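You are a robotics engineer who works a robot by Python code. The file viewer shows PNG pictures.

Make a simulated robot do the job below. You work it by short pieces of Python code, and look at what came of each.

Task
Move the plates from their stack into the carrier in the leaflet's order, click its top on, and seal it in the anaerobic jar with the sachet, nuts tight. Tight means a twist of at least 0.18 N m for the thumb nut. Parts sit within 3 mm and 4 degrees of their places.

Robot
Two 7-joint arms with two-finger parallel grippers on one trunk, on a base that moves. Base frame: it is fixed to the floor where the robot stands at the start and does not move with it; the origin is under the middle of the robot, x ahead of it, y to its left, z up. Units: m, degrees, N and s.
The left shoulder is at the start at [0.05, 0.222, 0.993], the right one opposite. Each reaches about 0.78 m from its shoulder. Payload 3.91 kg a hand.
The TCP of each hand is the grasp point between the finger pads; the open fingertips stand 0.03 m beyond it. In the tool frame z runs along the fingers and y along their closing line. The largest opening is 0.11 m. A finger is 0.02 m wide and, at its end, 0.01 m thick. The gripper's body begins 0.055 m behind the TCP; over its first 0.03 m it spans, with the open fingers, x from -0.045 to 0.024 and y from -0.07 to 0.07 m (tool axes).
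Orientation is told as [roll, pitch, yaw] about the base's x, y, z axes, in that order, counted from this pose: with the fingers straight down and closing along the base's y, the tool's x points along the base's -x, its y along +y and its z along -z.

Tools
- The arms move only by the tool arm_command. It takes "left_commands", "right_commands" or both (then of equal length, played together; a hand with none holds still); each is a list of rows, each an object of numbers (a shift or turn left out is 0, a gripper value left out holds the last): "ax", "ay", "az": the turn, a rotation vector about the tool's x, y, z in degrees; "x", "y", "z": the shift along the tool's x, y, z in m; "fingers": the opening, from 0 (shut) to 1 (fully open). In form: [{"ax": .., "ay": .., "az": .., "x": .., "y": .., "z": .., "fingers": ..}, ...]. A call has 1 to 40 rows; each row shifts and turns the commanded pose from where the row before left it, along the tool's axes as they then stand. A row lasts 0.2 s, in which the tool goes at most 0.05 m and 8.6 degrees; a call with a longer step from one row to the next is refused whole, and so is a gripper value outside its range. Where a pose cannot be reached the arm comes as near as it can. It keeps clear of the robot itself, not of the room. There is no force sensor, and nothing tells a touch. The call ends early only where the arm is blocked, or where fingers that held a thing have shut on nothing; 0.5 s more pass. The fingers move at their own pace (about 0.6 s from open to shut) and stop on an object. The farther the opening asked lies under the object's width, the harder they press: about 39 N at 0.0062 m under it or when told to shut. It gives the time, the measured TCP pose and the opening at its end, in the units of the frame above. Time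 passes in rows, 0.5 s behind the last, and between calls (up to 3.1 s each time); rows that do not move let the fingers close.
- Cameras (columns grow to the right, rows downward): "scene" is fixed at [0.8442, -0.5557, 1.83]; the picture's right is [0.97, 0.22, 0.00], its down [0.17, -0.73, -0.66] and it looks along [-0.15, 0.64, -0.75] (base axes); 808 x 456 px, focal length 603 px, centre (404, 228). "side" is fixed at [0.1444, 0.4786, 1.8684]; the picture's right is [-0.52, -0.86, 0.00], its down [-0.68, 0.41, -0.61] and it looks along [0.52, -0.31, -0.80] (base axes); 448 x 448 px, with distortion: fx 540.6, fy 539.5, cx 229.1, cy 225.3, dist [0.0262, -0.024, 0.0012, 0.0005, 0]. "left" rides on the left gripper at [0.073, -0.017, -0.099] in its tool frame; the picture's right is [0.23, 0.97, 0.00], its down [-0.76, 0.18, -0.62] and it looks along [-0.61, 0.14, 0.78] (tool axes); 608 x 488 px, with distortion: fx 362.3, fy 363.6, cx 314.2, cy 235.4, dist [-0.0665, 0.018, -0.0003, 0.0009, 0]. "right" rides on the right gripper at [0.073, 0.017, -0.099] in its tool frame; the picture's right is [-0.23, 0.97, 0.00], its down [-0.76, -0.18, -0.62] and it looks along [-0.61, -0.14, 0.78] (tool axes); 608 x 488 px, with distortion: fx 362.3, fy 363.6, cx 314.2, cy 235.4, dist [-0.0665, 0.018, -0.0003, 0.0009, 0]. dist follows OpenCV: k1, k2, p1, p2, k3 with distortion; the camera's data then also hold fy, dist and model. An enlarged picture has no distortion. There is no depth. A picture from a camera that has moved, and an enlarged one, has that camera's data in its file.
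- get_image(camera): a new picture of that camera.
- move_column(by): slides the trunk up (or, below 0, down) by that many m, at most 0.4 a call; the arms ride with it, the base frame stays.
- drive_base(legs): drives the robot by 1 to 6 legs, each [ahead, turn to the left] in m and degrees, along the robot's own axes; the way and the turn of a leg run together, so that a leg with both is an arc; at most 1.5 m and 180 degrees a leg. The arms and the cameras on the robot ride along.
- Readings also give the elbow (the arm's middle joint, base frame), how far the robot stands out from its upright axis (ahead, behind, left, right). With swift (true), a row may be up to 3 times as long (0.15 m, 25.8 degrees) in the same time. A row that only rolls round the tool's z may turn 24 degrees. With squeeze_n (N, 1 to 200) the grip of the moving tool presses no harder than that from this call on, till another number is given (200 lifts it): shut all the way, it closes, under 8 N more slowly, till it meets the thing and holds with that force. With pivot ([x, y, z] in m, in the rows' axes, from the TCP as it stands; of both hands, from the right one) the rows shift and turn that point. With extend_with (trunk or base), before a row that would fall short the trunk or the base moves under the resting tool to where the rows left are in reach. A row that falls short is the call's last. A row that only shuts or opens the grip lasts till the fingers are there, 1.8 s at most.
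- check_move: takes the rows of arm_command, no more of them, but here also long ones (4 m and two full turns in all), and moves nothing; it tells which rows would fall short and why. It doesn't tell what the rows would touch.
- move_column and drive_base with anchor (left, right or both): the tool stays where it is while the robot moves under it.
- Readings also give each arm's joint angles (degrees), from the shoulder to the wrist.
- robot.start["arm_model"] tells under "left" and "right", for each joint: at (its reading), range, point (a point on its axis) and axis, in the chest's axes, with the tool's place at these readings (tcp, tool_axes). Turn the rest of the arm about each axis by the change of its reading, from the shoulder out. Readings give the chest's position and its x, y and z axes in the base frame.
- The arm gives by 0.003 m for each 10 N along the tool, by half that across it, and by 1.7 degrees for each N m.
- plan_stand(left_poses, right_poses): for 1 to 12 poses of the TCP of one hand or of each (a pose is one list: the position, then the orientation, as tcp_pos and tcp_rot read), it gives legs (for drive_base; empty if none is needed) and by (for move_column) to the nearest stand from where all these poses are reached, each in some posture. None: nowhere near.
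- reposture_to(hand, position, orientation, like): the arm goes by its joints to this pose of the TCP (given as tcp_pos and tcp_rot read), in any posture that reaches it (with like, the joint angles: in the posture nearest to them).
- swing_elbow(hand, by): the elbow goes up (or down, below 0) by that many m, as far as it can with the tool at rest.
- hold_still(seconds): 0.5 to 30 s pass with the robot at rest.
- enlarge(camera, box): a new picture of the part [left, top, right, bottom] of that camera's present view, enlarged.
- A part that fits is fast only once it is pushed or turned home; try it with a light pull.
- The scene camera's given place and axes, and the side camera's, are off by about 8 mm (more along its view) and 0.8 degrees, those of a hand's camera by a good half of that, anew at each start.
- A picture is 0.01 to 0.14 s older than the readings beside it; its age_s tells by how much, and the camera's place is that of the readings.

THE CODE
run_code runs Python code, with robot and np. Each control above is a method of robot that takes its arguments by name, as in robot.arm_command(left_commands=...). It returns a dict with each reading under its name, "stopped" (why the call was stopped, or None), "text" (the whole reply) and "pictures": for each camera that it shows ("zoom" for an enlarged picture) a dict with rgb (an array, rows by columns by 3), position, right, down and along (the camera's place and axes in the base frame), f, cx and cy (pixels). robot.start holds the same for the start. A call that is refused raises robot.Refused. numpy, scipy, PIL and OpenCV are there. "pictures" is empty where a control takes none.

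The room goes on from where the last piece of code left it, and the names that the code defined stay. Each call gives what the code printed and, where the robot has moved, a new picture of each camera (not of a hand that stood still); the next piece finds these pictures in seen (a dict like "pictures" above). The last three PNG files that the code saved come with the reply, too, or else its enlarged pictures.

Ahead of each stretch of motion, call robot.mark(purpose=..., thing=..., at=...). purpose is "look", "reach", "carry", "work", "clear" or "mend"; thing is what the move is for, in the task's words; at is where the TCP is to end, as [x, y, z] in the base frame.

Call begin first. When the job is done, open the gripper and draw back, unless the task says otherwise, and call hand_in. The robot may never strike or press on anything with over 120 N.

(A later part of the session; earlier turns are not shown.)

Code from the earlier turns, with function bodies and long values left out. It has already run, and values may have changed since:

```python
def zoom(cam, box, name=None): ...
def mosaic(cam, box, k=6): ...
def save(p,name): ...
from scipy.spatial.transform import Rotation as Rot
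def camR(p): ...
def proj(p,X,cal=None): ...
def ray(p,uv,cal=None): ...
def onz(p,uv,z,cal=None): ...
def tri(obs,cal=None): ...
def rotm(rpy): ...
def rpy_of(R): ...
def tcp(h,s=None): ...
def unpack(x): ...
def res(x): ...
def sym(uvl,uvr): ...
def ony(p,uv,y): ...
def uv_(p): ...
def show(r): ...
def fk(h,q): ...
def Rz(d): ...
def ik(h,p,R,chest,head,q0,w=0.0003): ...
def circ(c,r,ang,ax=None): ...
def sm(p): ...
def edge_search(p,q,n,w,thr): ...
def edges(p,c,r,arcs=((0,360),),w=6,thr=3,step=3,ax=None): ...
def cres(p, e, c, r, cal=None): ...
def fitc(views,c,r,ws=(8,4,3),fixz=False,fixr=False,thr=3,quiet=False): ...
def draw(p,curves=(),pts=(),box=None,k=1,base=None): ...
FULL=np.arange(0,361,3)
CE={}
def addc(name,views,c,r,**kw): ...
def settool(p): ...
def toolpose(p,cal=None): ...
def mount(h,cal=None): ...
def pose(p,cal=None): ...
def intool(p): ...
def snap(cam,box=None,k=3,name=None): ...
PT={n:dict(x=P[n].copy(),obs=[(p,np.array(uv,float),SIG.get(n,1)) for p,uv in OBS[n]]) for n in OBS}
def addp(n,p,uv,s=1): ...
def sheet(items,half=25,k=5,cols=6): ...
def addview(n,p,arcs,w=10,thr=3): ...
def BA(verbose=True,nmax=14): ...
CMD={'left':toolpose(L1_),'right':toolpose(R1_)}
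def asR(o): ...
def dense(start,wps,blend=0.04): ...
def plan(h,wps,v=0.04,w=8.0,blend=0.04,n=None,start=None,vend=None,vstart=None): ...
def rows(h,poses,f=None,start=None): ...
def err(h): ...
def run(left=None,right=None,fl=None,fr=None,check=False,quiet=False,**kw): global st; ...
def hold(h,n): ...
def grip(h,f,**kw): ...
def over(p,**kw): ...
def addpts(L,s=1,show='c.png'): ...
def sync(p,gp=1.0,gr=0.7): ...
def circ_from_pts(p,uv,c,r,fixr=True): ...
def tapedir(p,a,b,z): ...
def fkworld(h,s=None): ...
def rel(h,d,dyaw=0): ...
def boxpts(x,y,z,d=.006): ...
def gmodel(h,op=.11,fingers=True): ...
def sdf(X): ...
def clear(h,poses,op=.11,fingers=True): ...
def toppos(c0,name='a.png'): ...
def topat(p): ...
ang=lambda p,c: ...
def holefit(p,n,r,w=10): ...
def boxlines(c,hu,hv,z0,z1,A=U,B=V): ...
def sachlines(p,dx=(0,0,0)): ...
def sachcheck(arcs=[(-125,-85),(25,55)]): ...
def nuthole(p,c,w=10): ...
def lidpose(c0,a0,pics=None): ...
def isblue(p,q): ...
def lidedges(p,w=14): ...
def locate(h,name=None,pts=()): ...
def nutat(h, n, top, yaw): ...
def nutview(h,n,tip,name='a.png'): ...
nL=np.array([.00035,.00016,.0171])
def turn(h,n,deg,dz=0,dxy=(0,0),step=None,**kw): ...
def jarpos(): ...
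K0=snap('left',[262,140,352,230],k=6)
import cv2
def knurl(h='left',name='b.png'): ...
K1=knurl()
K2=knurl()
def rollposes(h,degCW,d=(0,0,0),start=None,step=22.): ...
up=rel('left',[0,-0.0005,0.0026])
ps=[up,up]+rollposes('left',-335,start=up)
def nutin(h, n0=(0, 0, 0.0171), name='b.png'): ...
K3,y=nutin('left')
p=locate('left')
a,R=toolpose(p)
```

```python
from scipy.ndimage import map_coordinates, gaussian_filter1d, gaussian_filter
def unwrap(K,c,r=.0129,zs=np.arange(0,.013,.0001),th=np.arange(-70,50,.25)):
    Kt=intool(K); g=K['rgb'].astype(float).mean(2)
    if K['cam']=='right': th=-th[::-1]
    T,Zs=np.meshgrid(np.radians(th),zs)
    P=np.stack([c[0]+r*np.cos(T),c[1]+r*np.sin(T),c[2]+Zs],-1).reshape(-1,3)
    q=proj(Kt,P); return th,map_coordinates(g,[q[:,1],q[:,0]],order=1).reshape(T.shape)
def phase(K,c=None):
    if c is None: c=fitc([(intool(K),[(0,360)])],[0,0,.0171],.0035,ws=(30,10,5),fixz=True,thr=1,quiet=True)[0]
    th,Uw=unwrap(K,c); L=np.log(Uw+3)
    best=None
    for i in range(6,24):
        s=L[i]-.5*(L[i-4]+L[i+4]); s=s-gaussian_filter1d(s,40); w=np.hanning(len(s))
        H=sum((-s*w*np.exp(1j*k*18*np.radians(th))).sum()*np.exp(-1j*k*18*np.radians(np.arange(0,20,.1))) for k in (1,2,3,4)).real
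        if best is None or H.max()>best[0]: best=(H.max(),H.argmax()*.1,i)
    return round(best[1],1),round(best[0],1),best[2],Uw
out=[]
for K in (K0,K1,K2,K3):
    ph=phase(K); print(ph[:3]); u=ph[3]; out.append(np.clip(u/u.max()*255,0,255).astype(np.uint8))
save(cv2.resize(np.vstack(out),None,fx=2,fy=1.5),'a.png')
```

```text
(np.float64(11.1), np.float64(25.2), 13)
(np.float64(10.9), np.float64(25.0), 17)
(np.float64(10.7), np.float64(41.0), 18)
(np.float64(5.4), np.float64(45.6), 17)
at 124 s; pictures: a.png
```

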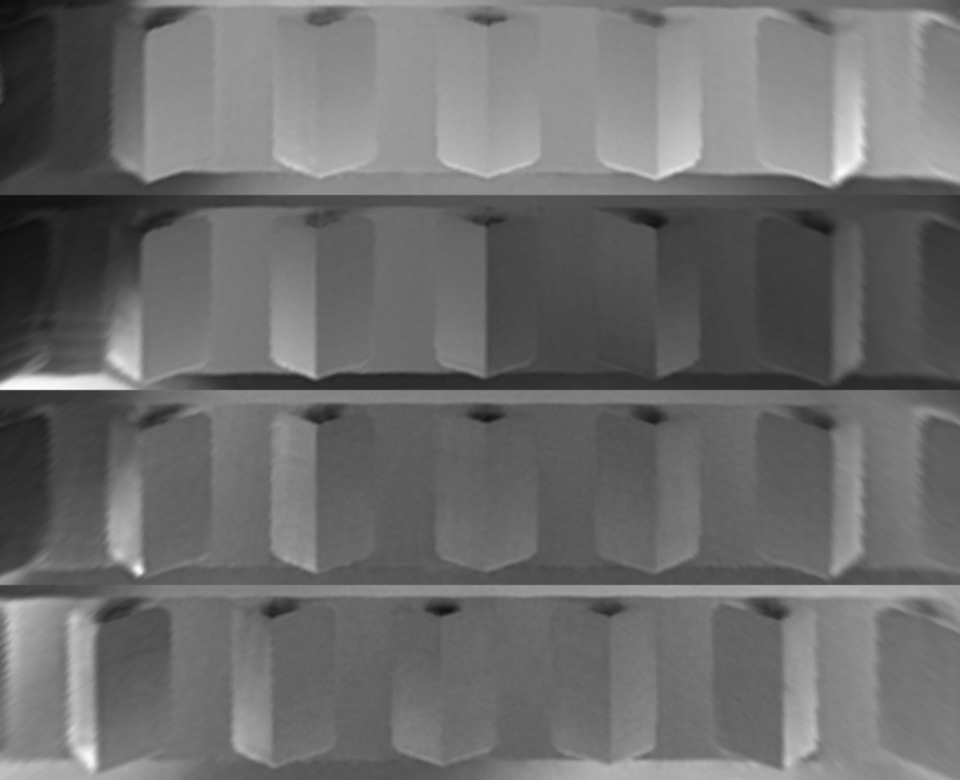

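```python
def depth(K,c):
    # how far the stud's tip lies under the nut's top: from the near edge of the stud seen in the hole
    Kt=intool(K); g=gaussian_filter(K['rgb'].astype(float).mean(2),1.0); a0=np.arctan2(*(Kt['position'][:2]-c[:2])[::-1])
    th=a0+np.pi+np.radians(np.arange(-25,25.1,2)); ds=np.arange(.001,.0095,.00005); v=[]
    for d in ds:
        q=proj(Kt,np.stack([c[0]+.003*np.cos(th),c[1]+.003*np.sin(th),np.full(len(th),c[2]+d)],1)); v.append(map_coordinates(g,[q[:,1],q[:,0]],order=1).mean())
    v=np.gradient(np.array(v)); return round(ds[6+v[6:].argmax()]*1000,2)
def nutstate(h,save_=True):
    K=knurl(h); c=fitc([(intool(K),[(0,360)])],[0,0,.0171],.0035,ws=(30,10,5),fixz=True,thr=1,quiet=True)[0]
    s=dict(K=K,c=c,ph=phase(K,c)[0],lag=err(h)[1][2],dz=err(h)[0][2],d=depth(K,c))
    print('  nut: hole',np.round(c*1000,2),'phase',s['ph'],'lag',round(s['lag'],2),'stud depth',s['d']); return s
def dph(a,b): return (a-b+10)%20-10
for K in (K0,K1,K2,K3):
    c=fitc([(intool(K),[(0,360)])],[0,0,.0171],.0035,ws=(30,10,5),fixz=True,thr=1,quiet=True)[0]; print(depth(K,c))
robot.mark(purpose='work',thing='thumb nut',at=[float(x) for x in CMD['left'][0]])
c0=rel('left',CMD['left'][1]@np.array([-.0003,-.0008,0]))
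ps=[c0,c0]+rollposes('left',160,start=c0)
run(left=ps,fl={1:0},squeeze_n=6)
s1=nutstate('left'); j=jarpos()
```

```text
8.0
8.0
7.85
9.45
left t 127.6 pos [0.7438, 0.2308, 1.0273] [-0.1, -0.4, -48.3] open 0.0249 err [-0.5 -2.   0.6] [-0.36 -0.19 -0.3 ] q [112.7, 3.4, -102.5, 91.6, 112.8, -78.7, 4.5] elbow [0.558, 0.4447, 1.2639] chest 1.1521
  nut: hole [ 0.37  0.09 17.1   3.39] phase 6.6 lag -0.3 stud depth 7.1
lid moved mm [-0.08  0.  ] 79 51
at 128 s; pictures: scene, left, side, b.png
```

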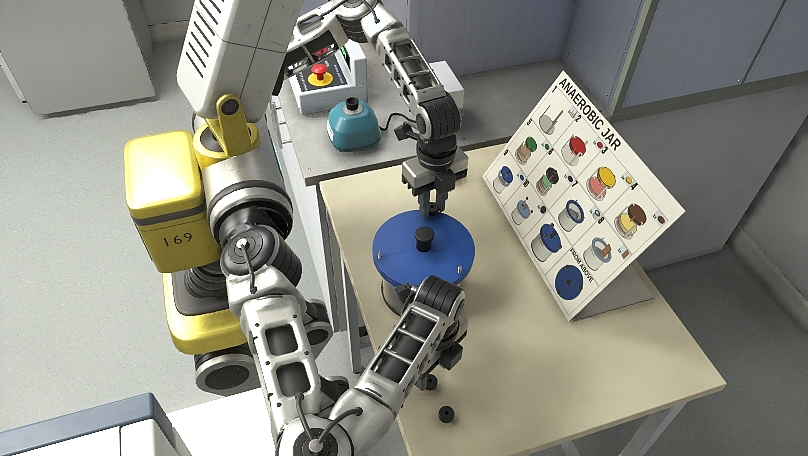

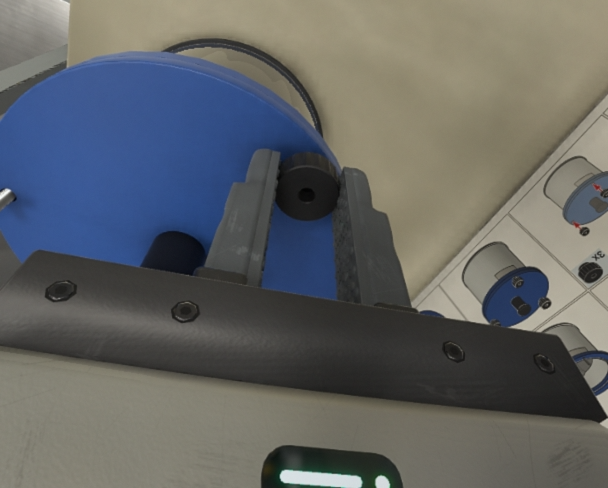

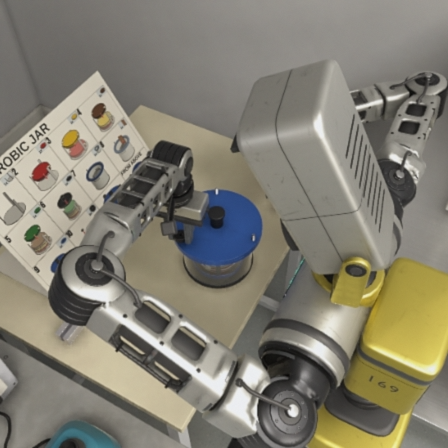

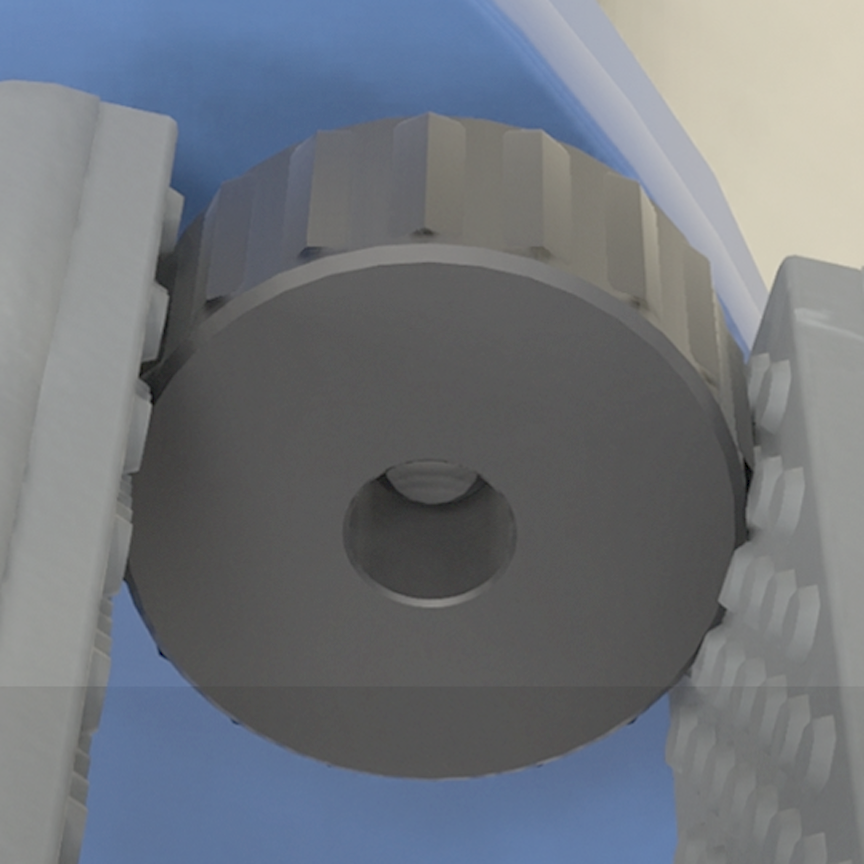

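```python
p,w=nutview('left',nL,'tip2')
def holecrop(K):
    c=fitc([(intool(K),[(0,360)])],[0,0,.0171],.0035,ws=(30,10,5),fixz=True,thr=1,quiet=True)[0]; q=proj(intool(K),c[:3])
    g=cv2.getRectSubPix(K['rgb'].astype(np.float32).mean(2),(120,110),(float(q[0]),float(q[1]))); lo,hi=np.percentile(g[15:60,30:90],[1,99])
    return cv2.resize(np.clip((g-lo)/(hi-lo)*230,0,255).astype(np.uint8),None,fx=3,fy=3,interpolation=cv2.INTER_CUBIC)
save(np.hstack([holecrop(K) for K in (K0,K1,K2,K3,s1['K'])]),'b.png')
```

```text
rim pts 0 corr [0. 0. 0.] [0. 0. 0.] med None
nut top - tip (mm) [-1.02 -0.4   6.61] nut top over lid 21.95 tool-cmd [-1.28 -1.67  0.9 ] [-0.33 -0.15 -0.33]
at 128 s; pictures: a.png, b.png
```

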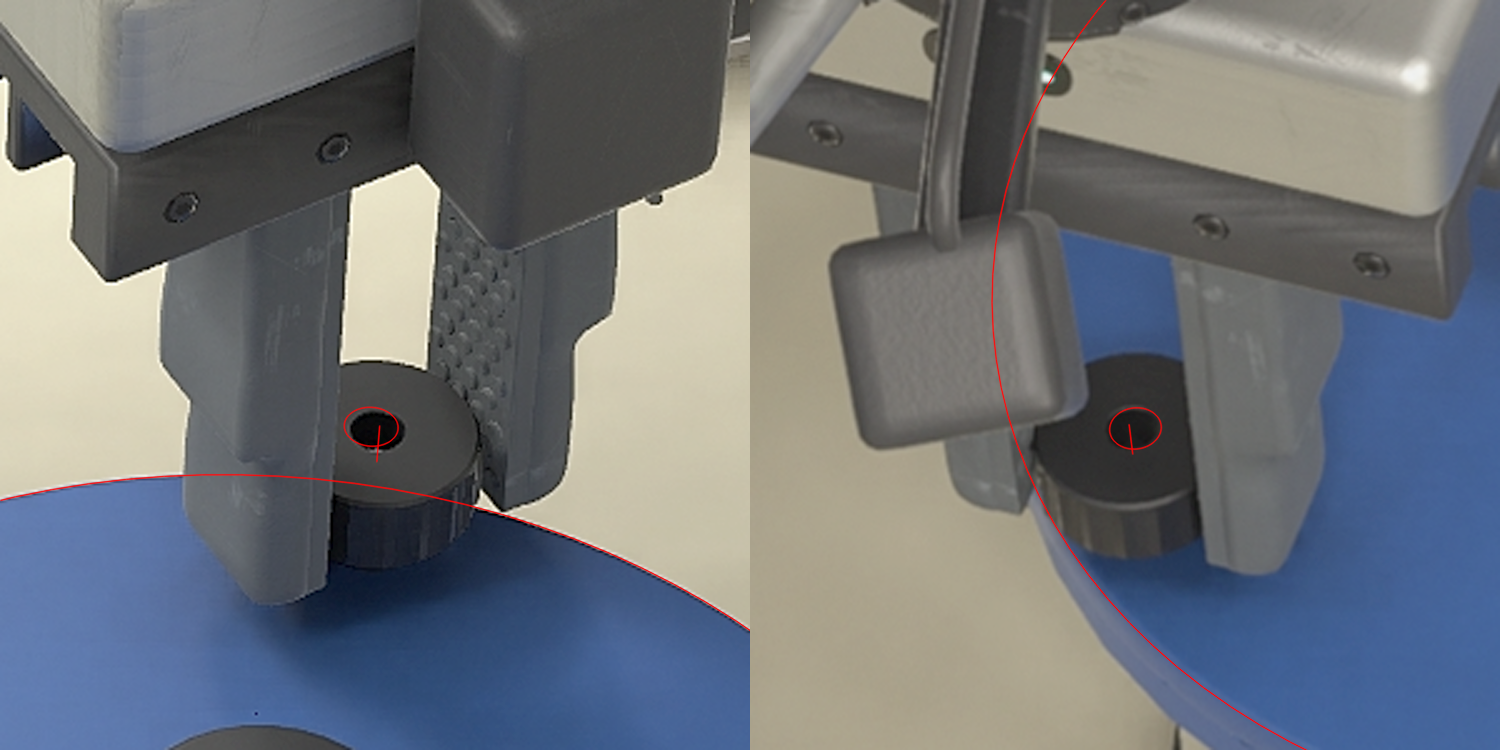

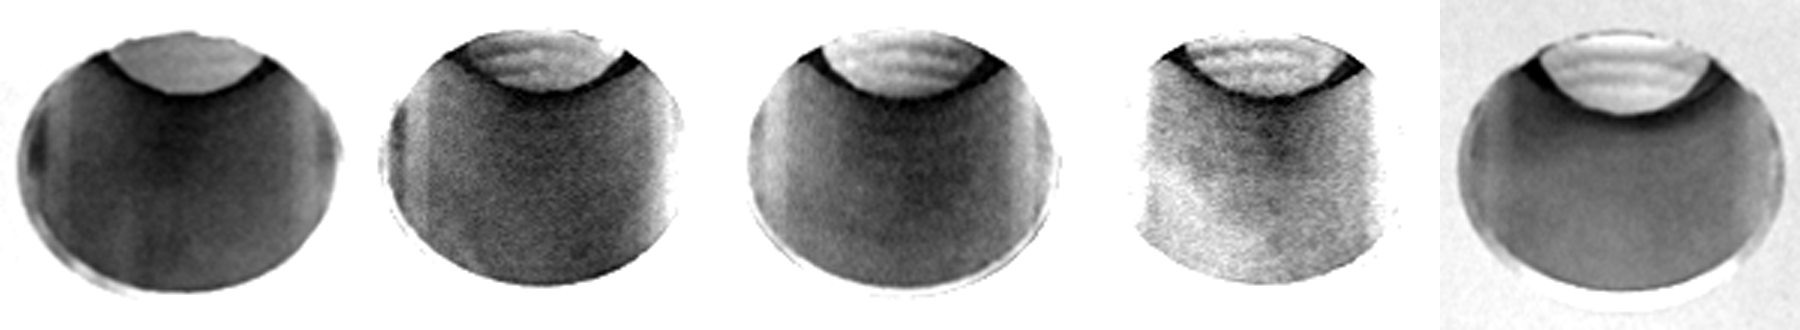

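```python
def nutz(k,cams=('scene','side'),name=None,z0=None):
    # height of the nut's top over the lid, from its far edge in the fixed cameras
    T=PT['tip%d'%k]['x']; out={}; ims=[]
    for cam in cams:
        ref=dict(robot.start['pictures'][cam],cam=cam); q=proj(ref,T)
        Q=snap(cam,[int(q[0])-20,int(q[1])-22,int(q[0])+20,int(q[1])+18],k=6)
        g=gaussian_filter(Q['rgb'].astype(float).mean(2),.7)
        a0=np.arctan2(*(np.array(ref['position'])[:2]-T[:2])[::-1]); th=a0+np.pi+np.radians(np.arange(-20,20.1,2))
        zs=np.arange(.012,.028,.00005); v=[]
        for z in zs:
            qq=proj(Q,np.stack([T[0]+.0125*np.cos(th),T[1]+.0125*np.sin(th),np.full(len(th),CE['lidJ']['x'][2]+z)],1)); v.append(map_coordinates(g,[qq[:,1],qq[:,0]],order=1))
        G=gaussian_filter1d(np.gradient(np.array(v),axis=0).mean(1),6); i=G.argmax(); out[cam]=(round(zs[i]*1000,2),round(G[i],2))
        ims.append(draw(Q,[circ([T[0],T[1],CE['lidJ']['x'][2]+zs[i]],.0034,FULL)],k=3))
    if name: im=np.hstack(ims); save((255*(im/255.)**.65).astype(np.uint8),name)
    print('  nut top over lid',{c:(float(a),float(b)) for c,(a,b) in out.items()}); return out
nutz(2)
run(left=rollposes('left',173))
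s2=nutstate('left'); j=jarpos(); nutz(2,name='a.png')
TURNS={2:351+160+173}
```

```text
nut top over lid {'scene': (21.0, 7.17), 'side': (21.1, 1.04)}
left t 129.7 pos [0.7434, 0.231, 1.0269] [-0.1, 0.2, 138.8] open 0.0249 err [-0.9 -1.8  0.2] [-0.06 -0.22 -0.2 ] q [100.5, 4.5, -89.3, 91.5, 100.5, -91.1, -164.8] elbow [0.568, 0.4603, 1.2058] chest 1.153
  nut: hole [ 0.23  0.16 17.1   3.54] phase 6.9 lag -0.2 stud depth 8.95
lid moved mm [-0.07  0.01] 80 49
  nut top over lid {'scene': (20.5, 4.96), 'side': (20.65, 1.15)}
at 130 s; pictures: scene, left, side, b.png, a.png
```

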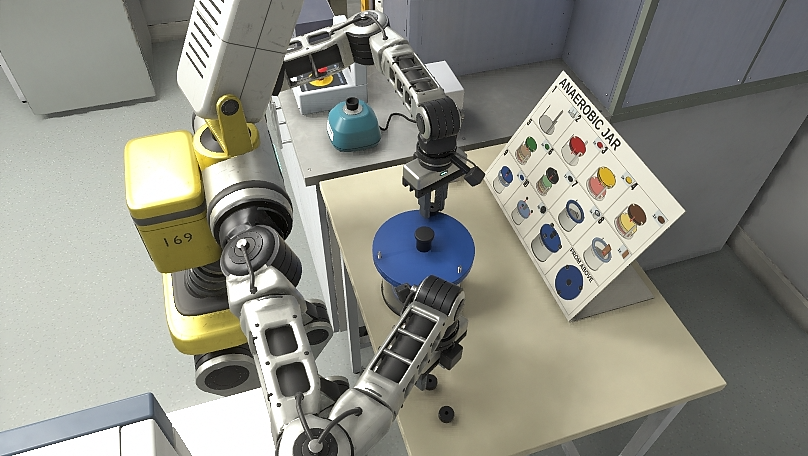

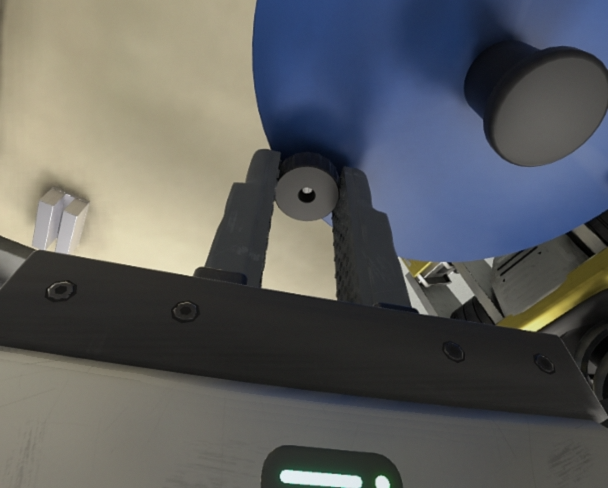

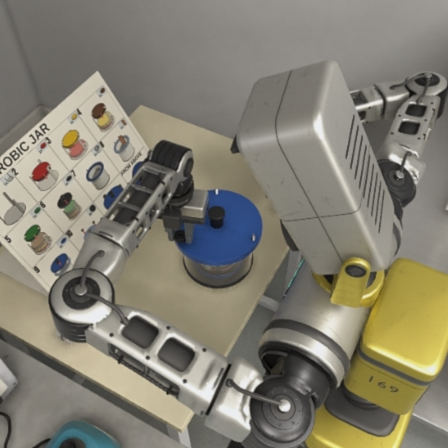

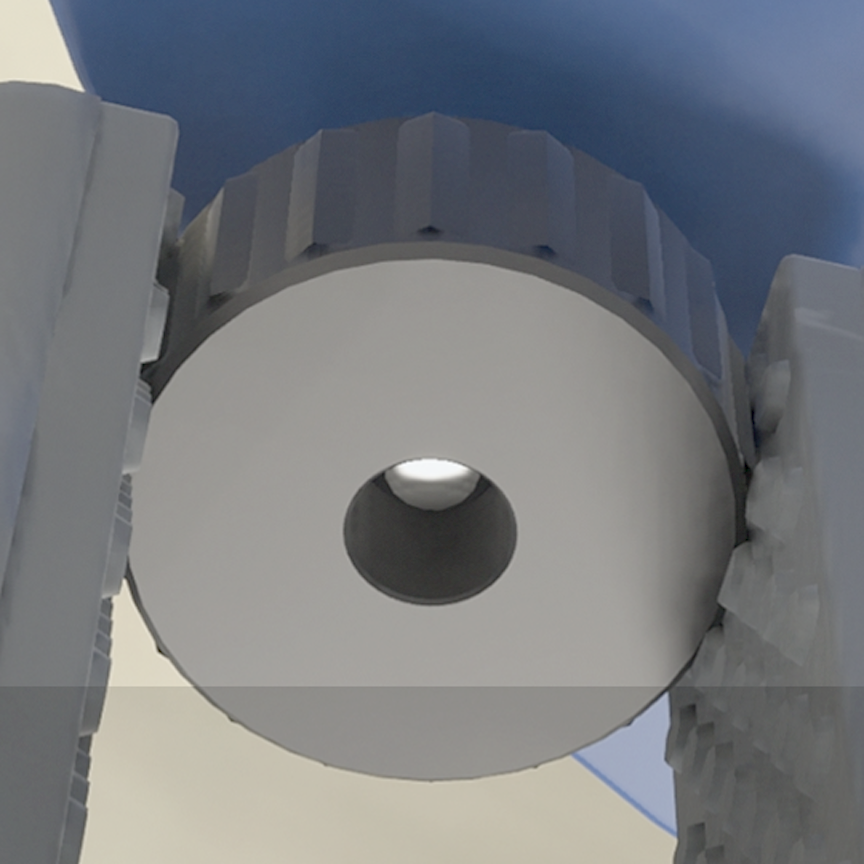

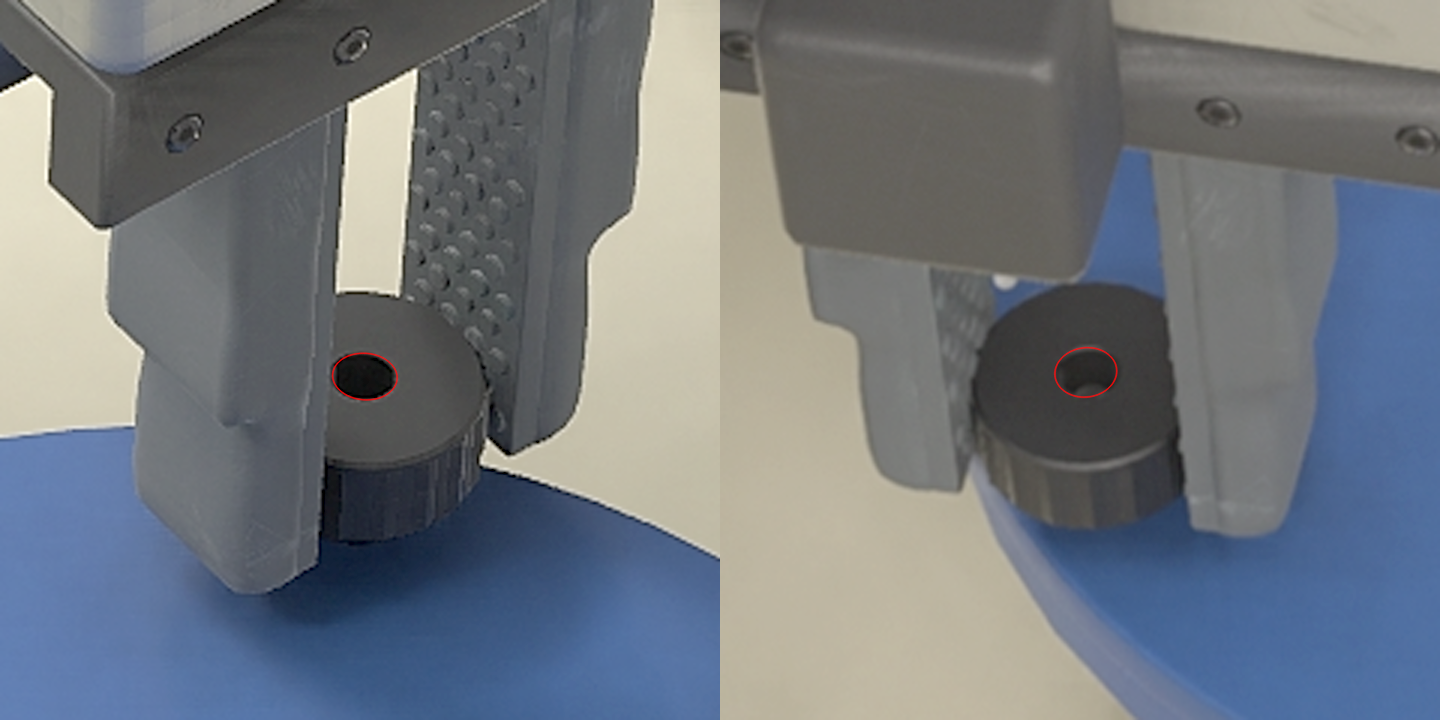

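```python
def regripturn(h,back,fwd,sq=6,d=(0,0,0)):
    c=CMD[h]; ps=[c]+rollposes(h,-back,start=c); f={0:.345}
    e=ps[-1]
    if np.linalg.norm(d)>0: e=(e[0]+np.array(d),e[1]); ps.append(e)
    f[len(ps)]=0; ps.append(e); ps+=rollposes(h,fwd,start=e)
    return run(**{h:ps,('fl' if h=='left' else 'fr'):f},squeeze_n=sq)
def chk(h,k,ph_exp):
    s=nutstate(h); j=jarpos(); z=nutz(k,name='a.png'); s['slip']=dph(s['ph'],ph_exp); s['z']=z
    s['ok']=abs(s['slip'])<2.5 and np.linalg.norm(j-CE['lidJ']['x'][:2])<.001 and s['lag']<.6
    print('  slip',round(s['slip'],1),'ok',s['ok'],'turned',TURNS[k]); return s
ok=regripturn('left',333,150,d=(-.0003,-.0006,-.001)); TURNS[2]+=150
s3=chk('left',2,s2['ph']+333)
if ok and s3['ok']:
    run(left=rollposes('left',183)); TURNS[2]+=183
    s3=chk('left',2,s3['ph'])
```

```text
left t 137.0 pos [0.743, 0.2323, 1.0252] [0.1, 0.2, -38.2] open 0.0246 err [-1.   0.1 -0.5] [ 0.2  0.1 -0.2] q [113.1, 3.0, -102.9, 91.5, 113.1, -78.9, 14.5] elbow [0.559, 0.4469, 1.2632] chest 1.1526
  nut: hole [-1.36  0.23 17.1   3.39] phase 14.4 lag -0.2 stud depth 6.15
lid moved mm [-0.19  0.03] 80 48
  nut top over lid {'scene': (20.15, 4.02), 'side': (12.0, 0.12)}
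  slip -5.5 ok False turned 834
at 137 s; pictures: scene, left, side, b.png, a.png
```

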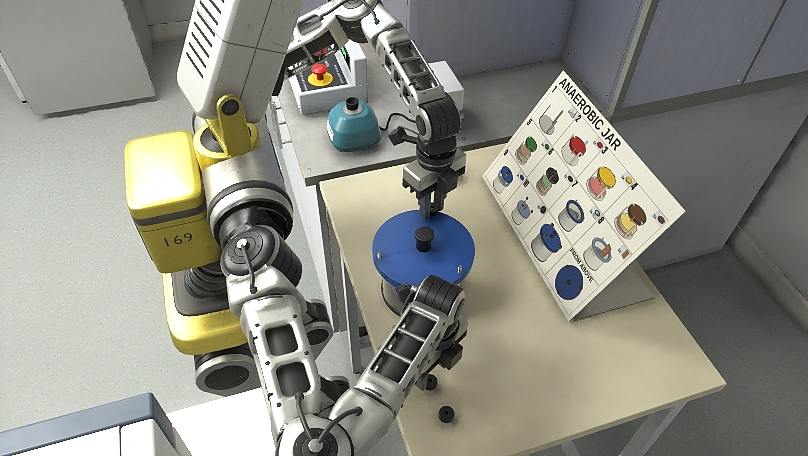

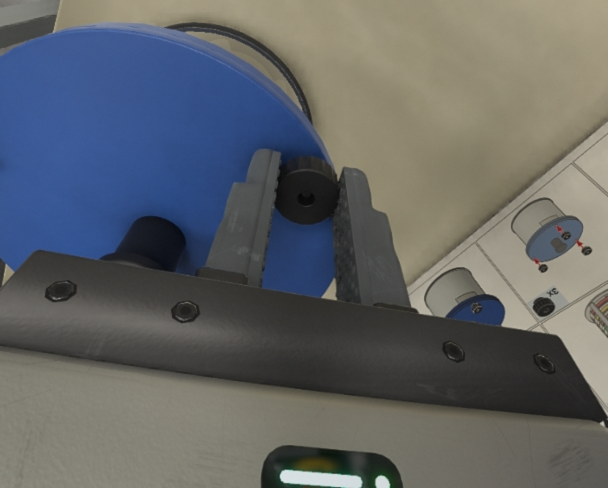

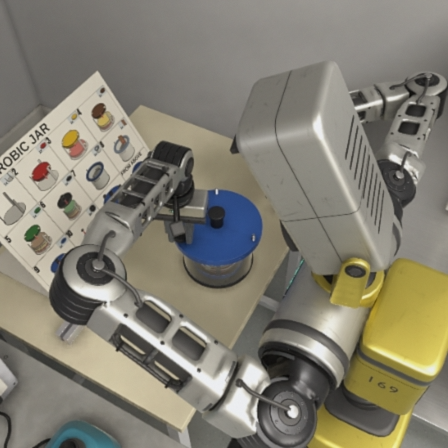

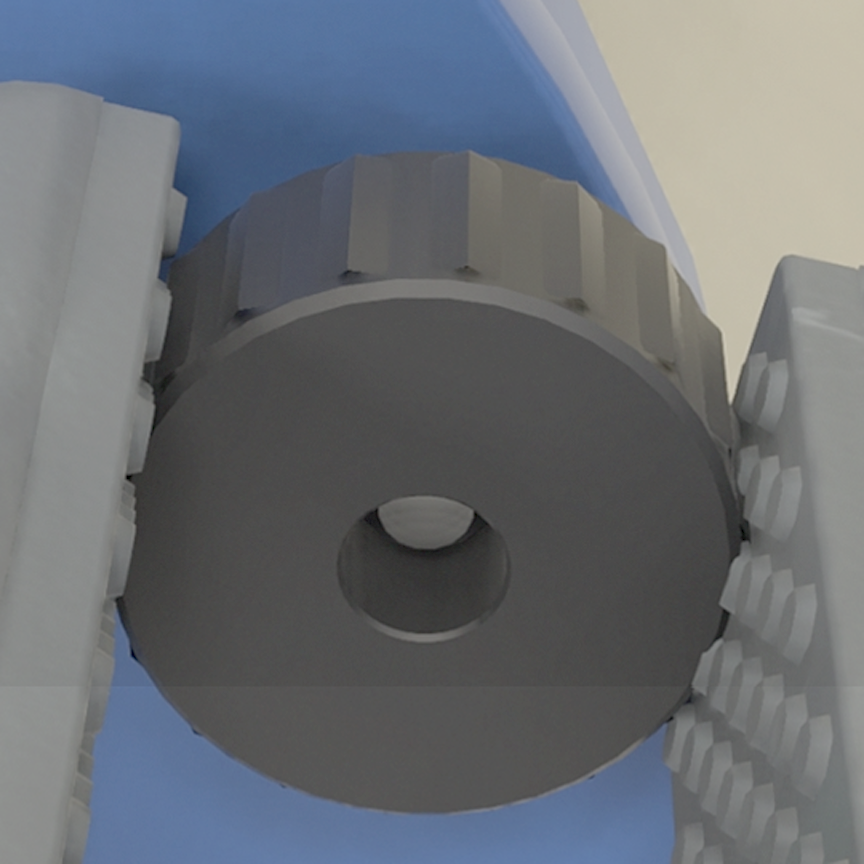

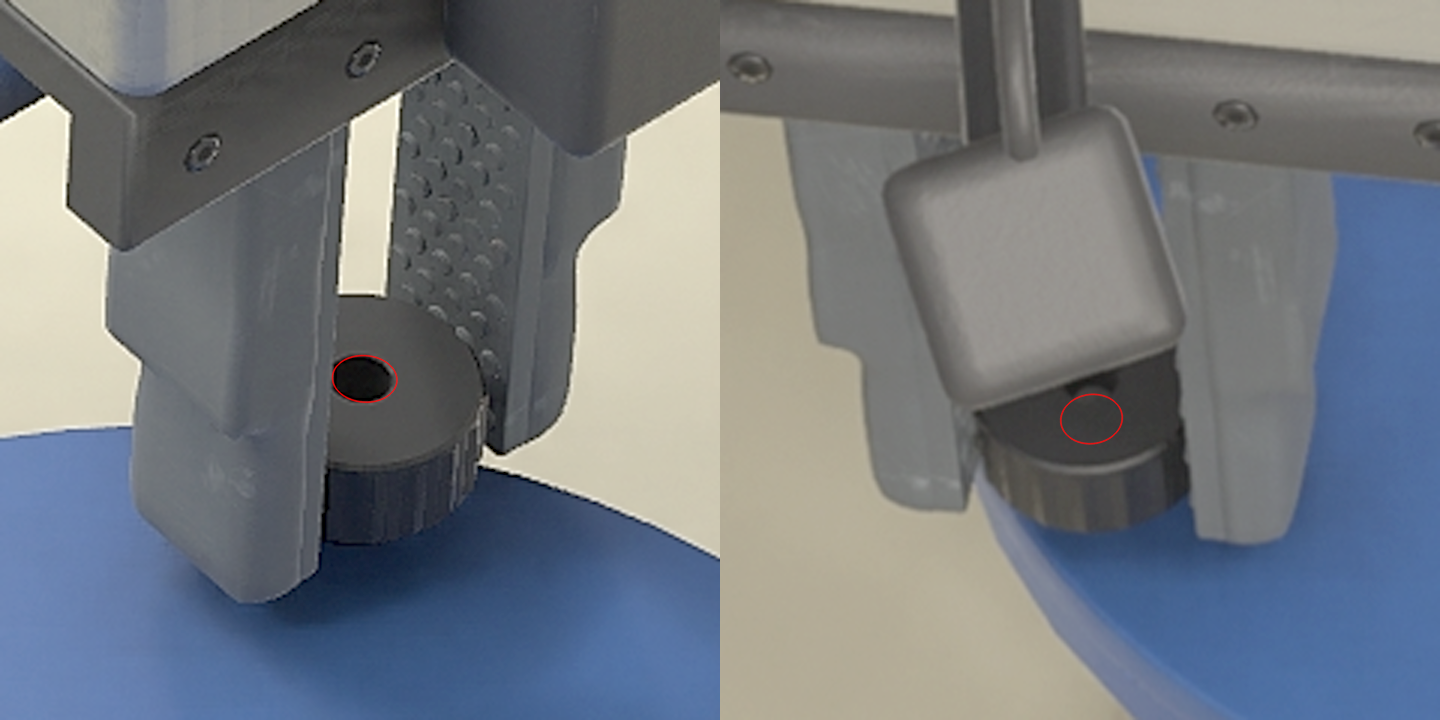

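```python
def nut3(s):
    # nut top centre in the tool frame, with its depth taken from the size of the top's outer circle
    K=s['K']; y,E=fitc([(intool(K),[(-50,40),(135,225)])],list(s['c'][:3]),.0122,ws=(12,6,4),fixz=True,thr=1,quiet=True); return np.round(y*1000,2),len(E[0])
for s in (s1,s2,s3): print(nut3(s))
turn('left',np.array([-.0008,.0001,.016]),183,dz=0); TURNS[2]+=183
s4=chk('left',2,s3['ph'])
```

```text
(array([ 0.15,  0.13, 17.1 , 12.41]), 60)
(array([ 0.15,  0.15, 17.1 , 12.52]), 60)
(array([-1.54,  0.27, 17.1 , 12.57]), 60)
left t 139.9 pos [0.7444, 0.2316, 1.0257] [-0.1, -0.1, 138.9] open 0.0246 err [-0.9  0.2 -0. ] [ 0.14  0.01 -0.1 ] q [100.4, 4.0, -89.5, 91.1, 100.3, -91.1, -164.9] elbow [0.5696, 0.4614, 1.2077] chest 1.1532
  nut: hole [-1.26  0.23 17.1   3.56] phase 13.4 lag -0.1 stud depth 7.0
lid moved mm [-0.01 -0.01] 80 48
  nut top over lid {'scene': (19.55, 4.77), 'side': (19.85, 1.04)}
  slip -1.0 ok True turned 1017
at 140 s; pictures: scene, left, side, b.png, a.png
```

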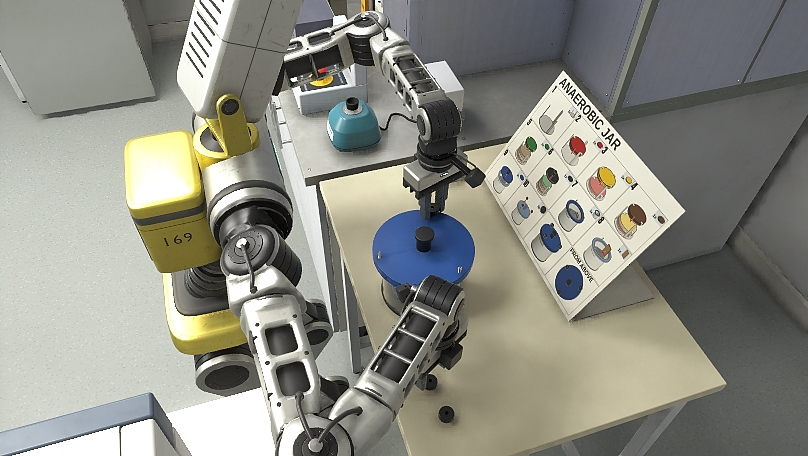

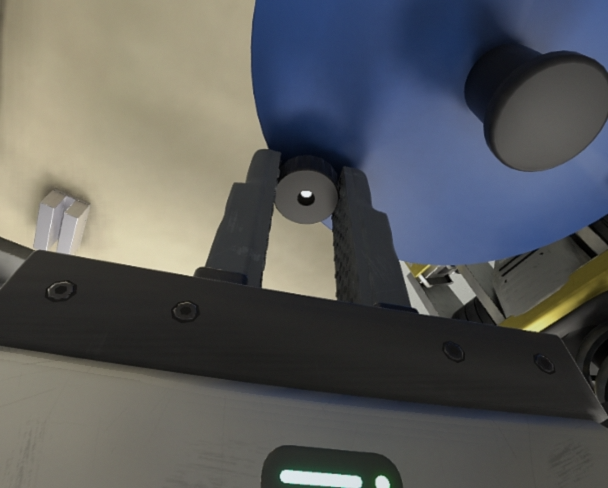

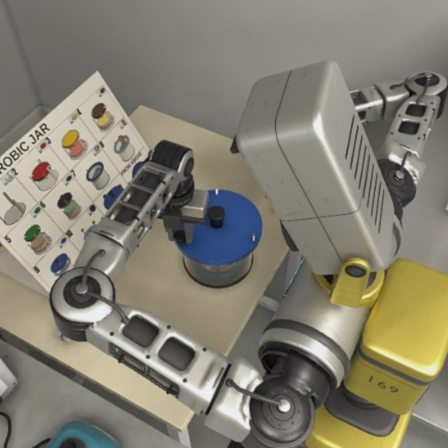

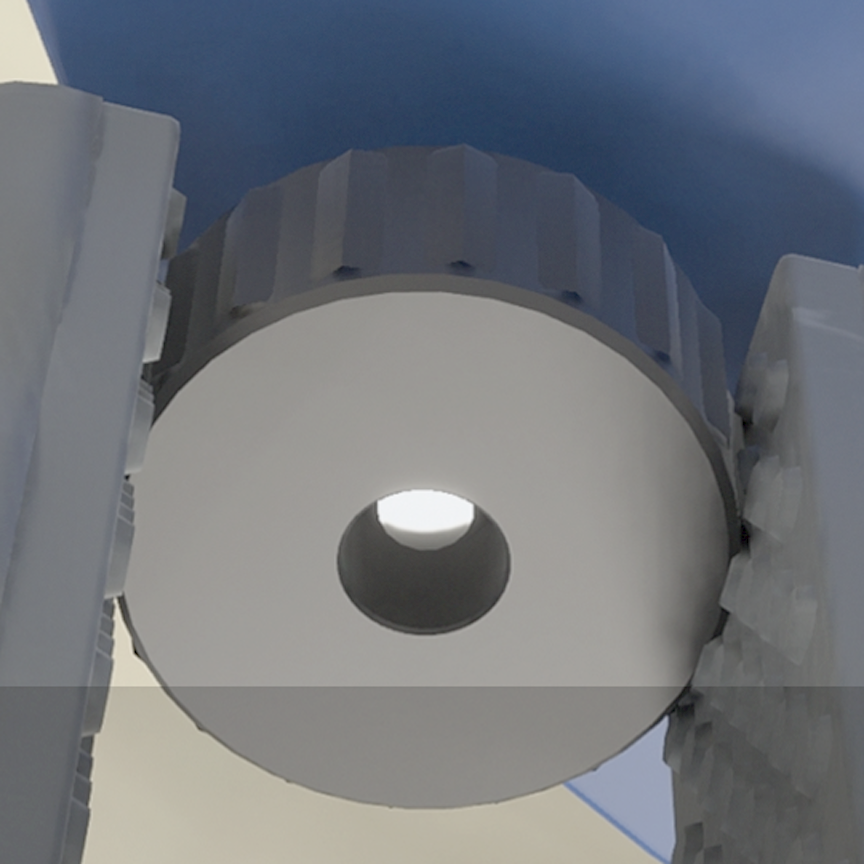

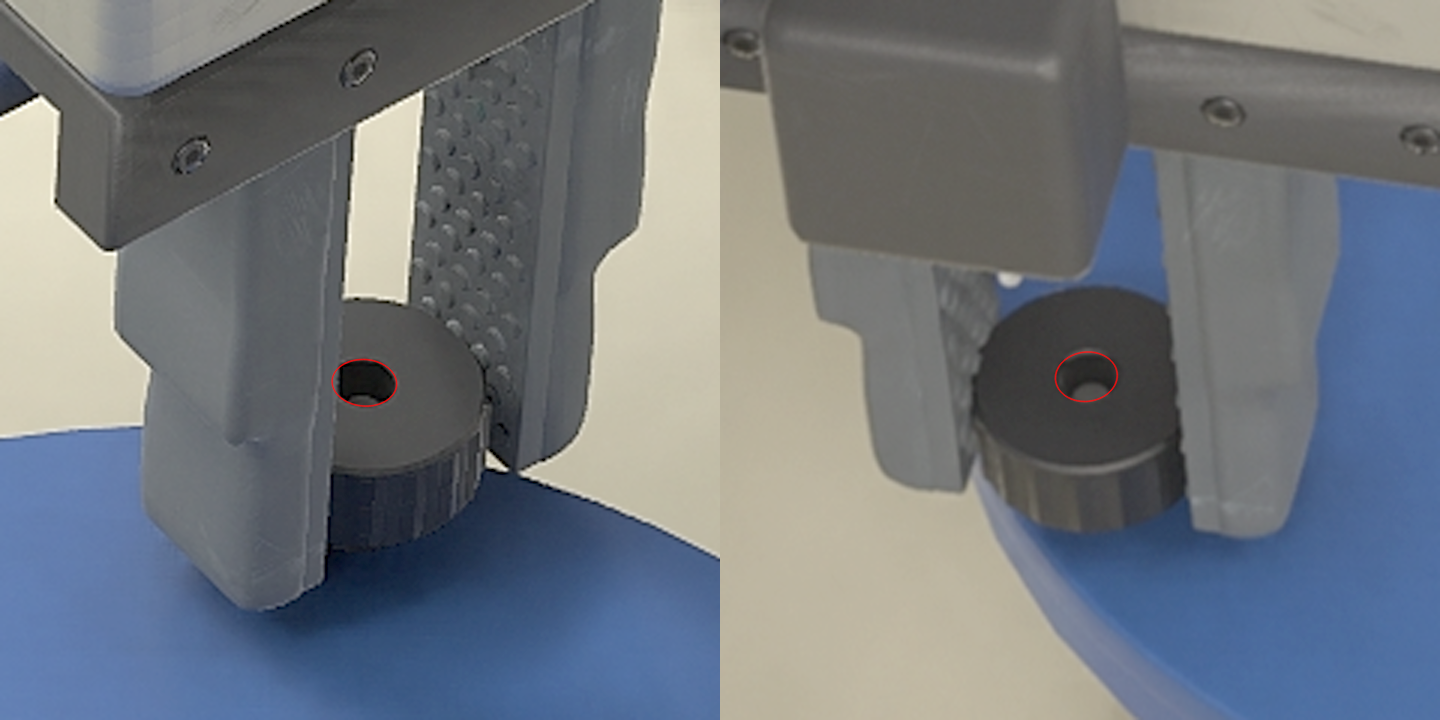

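```python
def regripturn(h,back,fwd,to,sq=6):
    c=CMD[h]; ps=[c]+rollposes(h,-back,d=np.array(to)-c[0],start=c); f={0:.345}
    e=ps[-1]; f[len(ps)]=0; ps.append(e)
    if fwd: ps+=rollposes(h,fwd,start=e)
    return run(**{h:ps,('fl' if h=='left' else 'fr'):f},squeeze_n=sq)
ok=regripturn('left',333,150,(.7444,.2328,1.0250)); TURNS[2]+=150
s5=chk('left',2,s4['ph']+333)
if ok and s5['lag']<.3 and s4['z']['scene'][0]-s5['z']['scene'][0]>.3 and abs(s5['slip'])<4:
    run(left=rollposes('left',183)); TURNS[2]+=183
    s5=chk('left',2,s5['ph'])
```

```text
left t 147.8 pos [0.7435, 0.2306, 1.0257] [-0.2, 0.0, -38.4] open 0.0248 err [-0.9 -2.2  0.7] [-0.16  0.12 -0.4 ] q [112.6, 3.1, -102.6, 91.3, 112.9, -79.0, 14.4] elbow [0.5572, 0.4493, 1.2623] chest 1.1529
  nut: hole [-0.12  0.11 17.1   3.35] phase 4.5 lag -0.4 stud depth 5.2
lid moved mm [-0.03 -0.01] 81 49
  nut top over lid {'scene': (19.15, 4.56), 'side': (12.0, 0.28)}
  slip -1.9 ok True turned 1167
left t 150.2 pos [0.7427, 0.2311, 1.0267] [-0.1, 0.2, 138.8] open 0.0244 err [-1.7 -1.7  1.7] [-0.06 -0.22 -0.2 ] q [100.6, 4.5, -89.4, 91.8, 100.5, -90.9, -164.6] elbow [0.5656, 0.46, 1.2074] chest 1.1529
  nut: hole [ 0.61  0.01 17.1   3.51] phase 17.5 lag -0.2 stud depth 5.1
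lid moved mm [-0.32  0.14] 80 49
  nut top over lid {'scene': (18.85, 4.98), 'side': (18.05, 1.04)}
  slip -7.0 ok False turned 1350
at 150 s; pictures: scene, side, b.png, a.png
```

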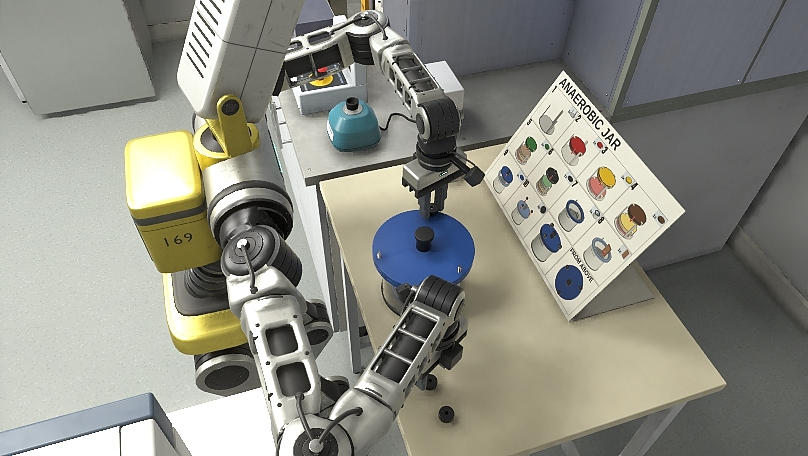

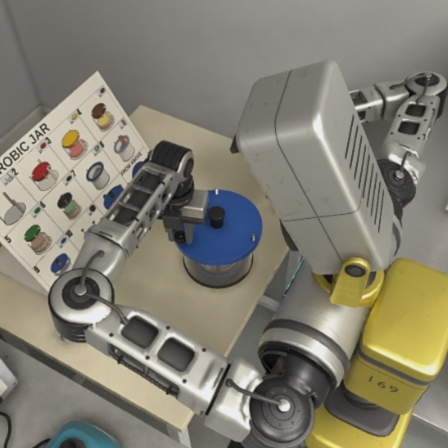

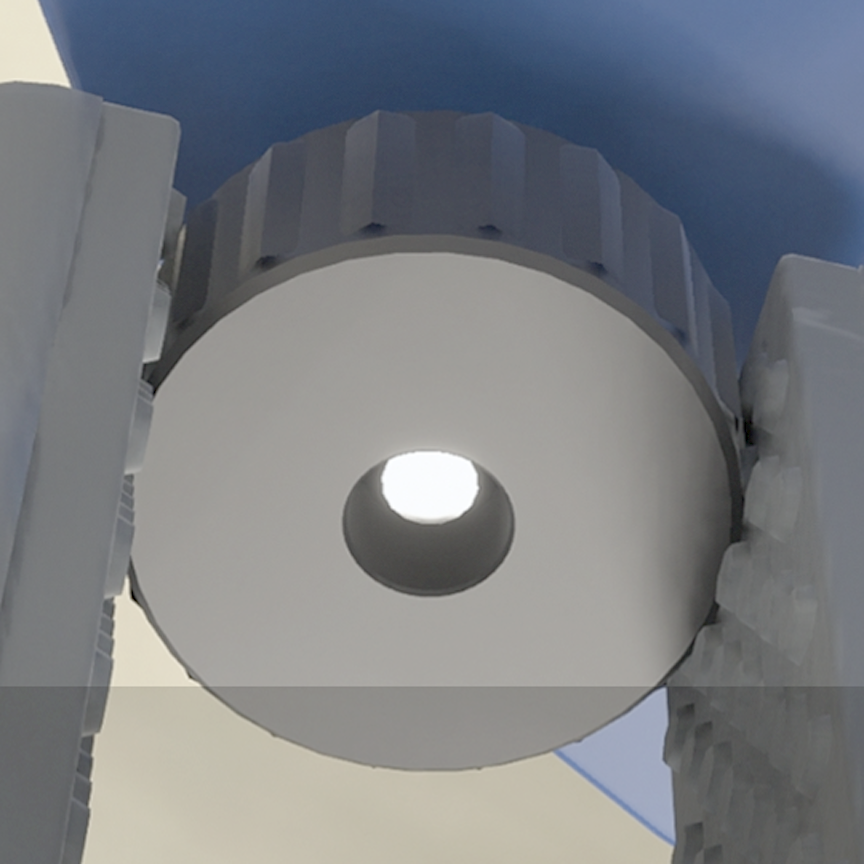

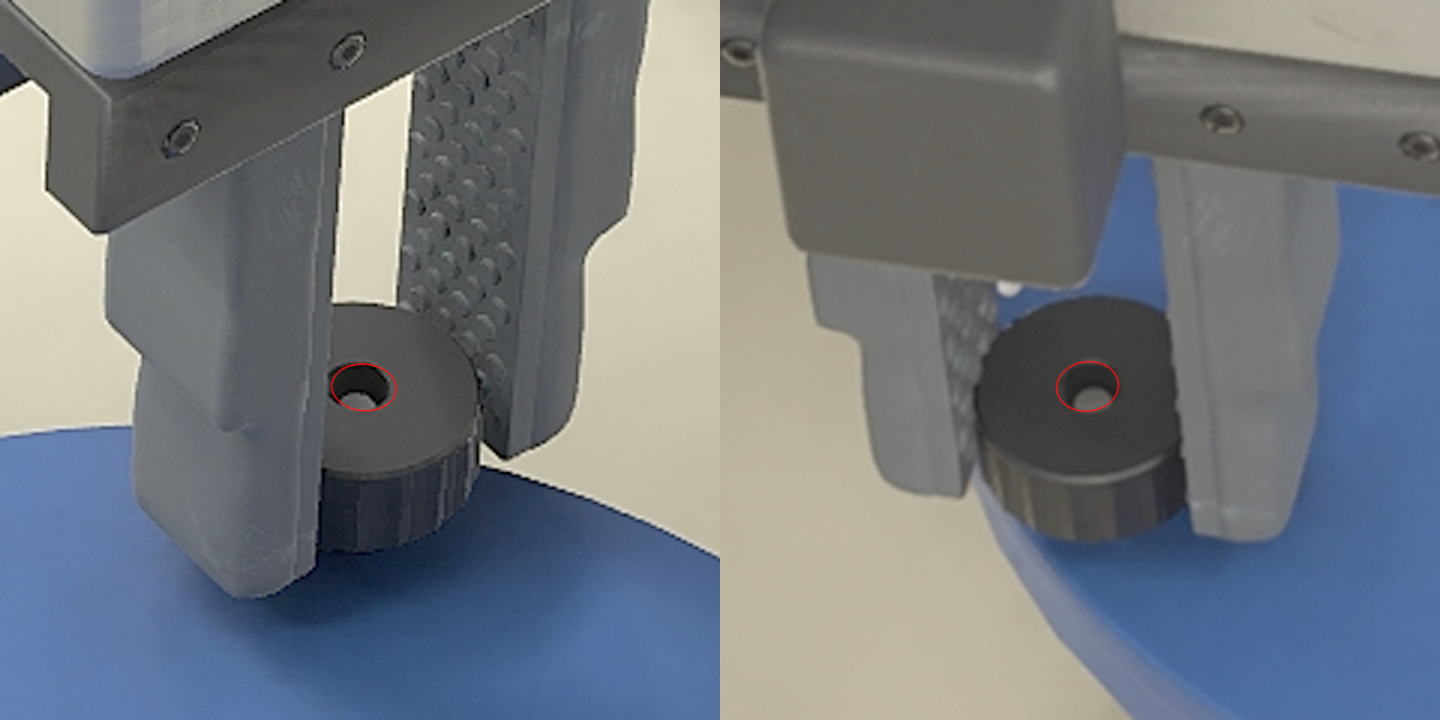

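```python
def tipview(ks=(1,2,3),name='a.png'):
    rowsI=[]
    for cam in('scene','side'):
        ims=[]; ref=dict(robot.start['pictures'][cam],cam=cam)
        for k in ks:
            T=PT['tip%d'%k]['x']; q=proj(ref,T); Q=snap(cam,[int(q[0])-12,int(q[1])-12,int(q[0])+12,int(q[1])+12],k=6)
            ims.append(draw(Q,[circ(T,.0021,FULL)],k=3))
        rowsI.append(np.hstack(ims))
    save(np.vstack(rowsI),name)
tipview()
```

```text
at 150 s; pictures: a.png
```

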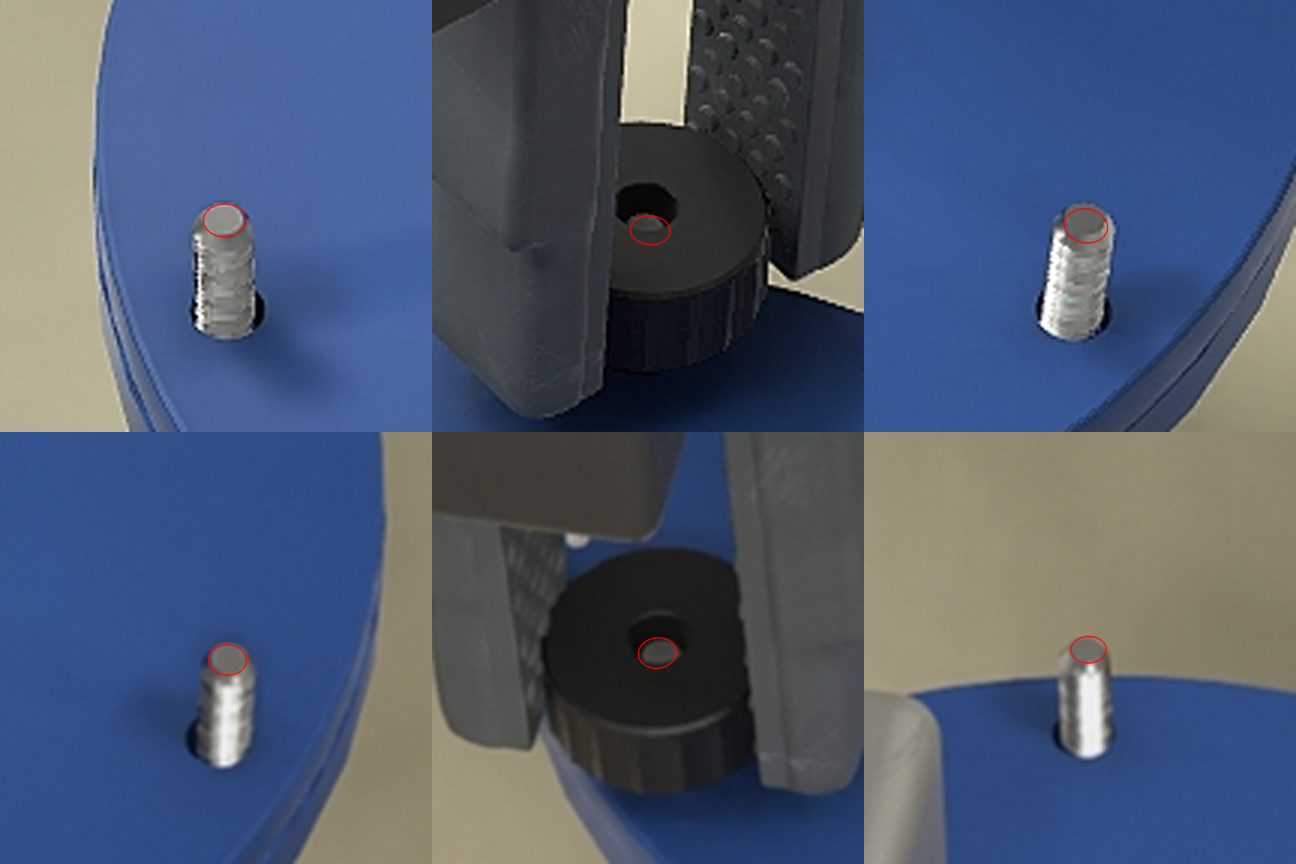

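```python
def regripturn(h,back,fwd,to,sq=6,step=17.):
    c=CMD[h]; ps=[c]+rollposes(h,-back,d=np.array(to)-c[0],start=c); f={0:.345}
    e=ps[-1]; f[len(ps)]=0; ps.append(e)
    if fwd: ps+=rollposes(h,fwd,start=e,step=step,d=(0,0,-fwd/360*.001))
    return run(**{h:ps,('fl' if h=='left' else 'fr'):f},squeeze_n=sq)
ok=regripturn('left',333,150,(.7444,.2328,1.0245)); TURNS[2]+=150
s6=chk('left',2,s5['ph']+333)
```

```text
left t 158.6 pos [0.7433, 0.2302, 1.0282] [-0.1, -0.4, -38.0] open 0.0249 err [-1.1 -2.6  4.1] [-0.33 -0.25 -0.  ] q [112.1, 3.6, -101.5, 91.7, 112.0, -79.6, 15.1] elbow [0.557, 0.4514, 1.2619] chest 1.1527
  nut: hole [ 2.34 -0.22 17.1   3.26] phase 9.8 lag -0.0 stud depth 4.55
lid moved mm [-0.44  0.18] 81 48
  nut top over lid {'scene': (18.7, 4.1), 'side': (12.0, 0.25)}
  slip -0.7 ok True turned 1500
at 159 s; pictures: scene, left, side, b.png, a.png
```

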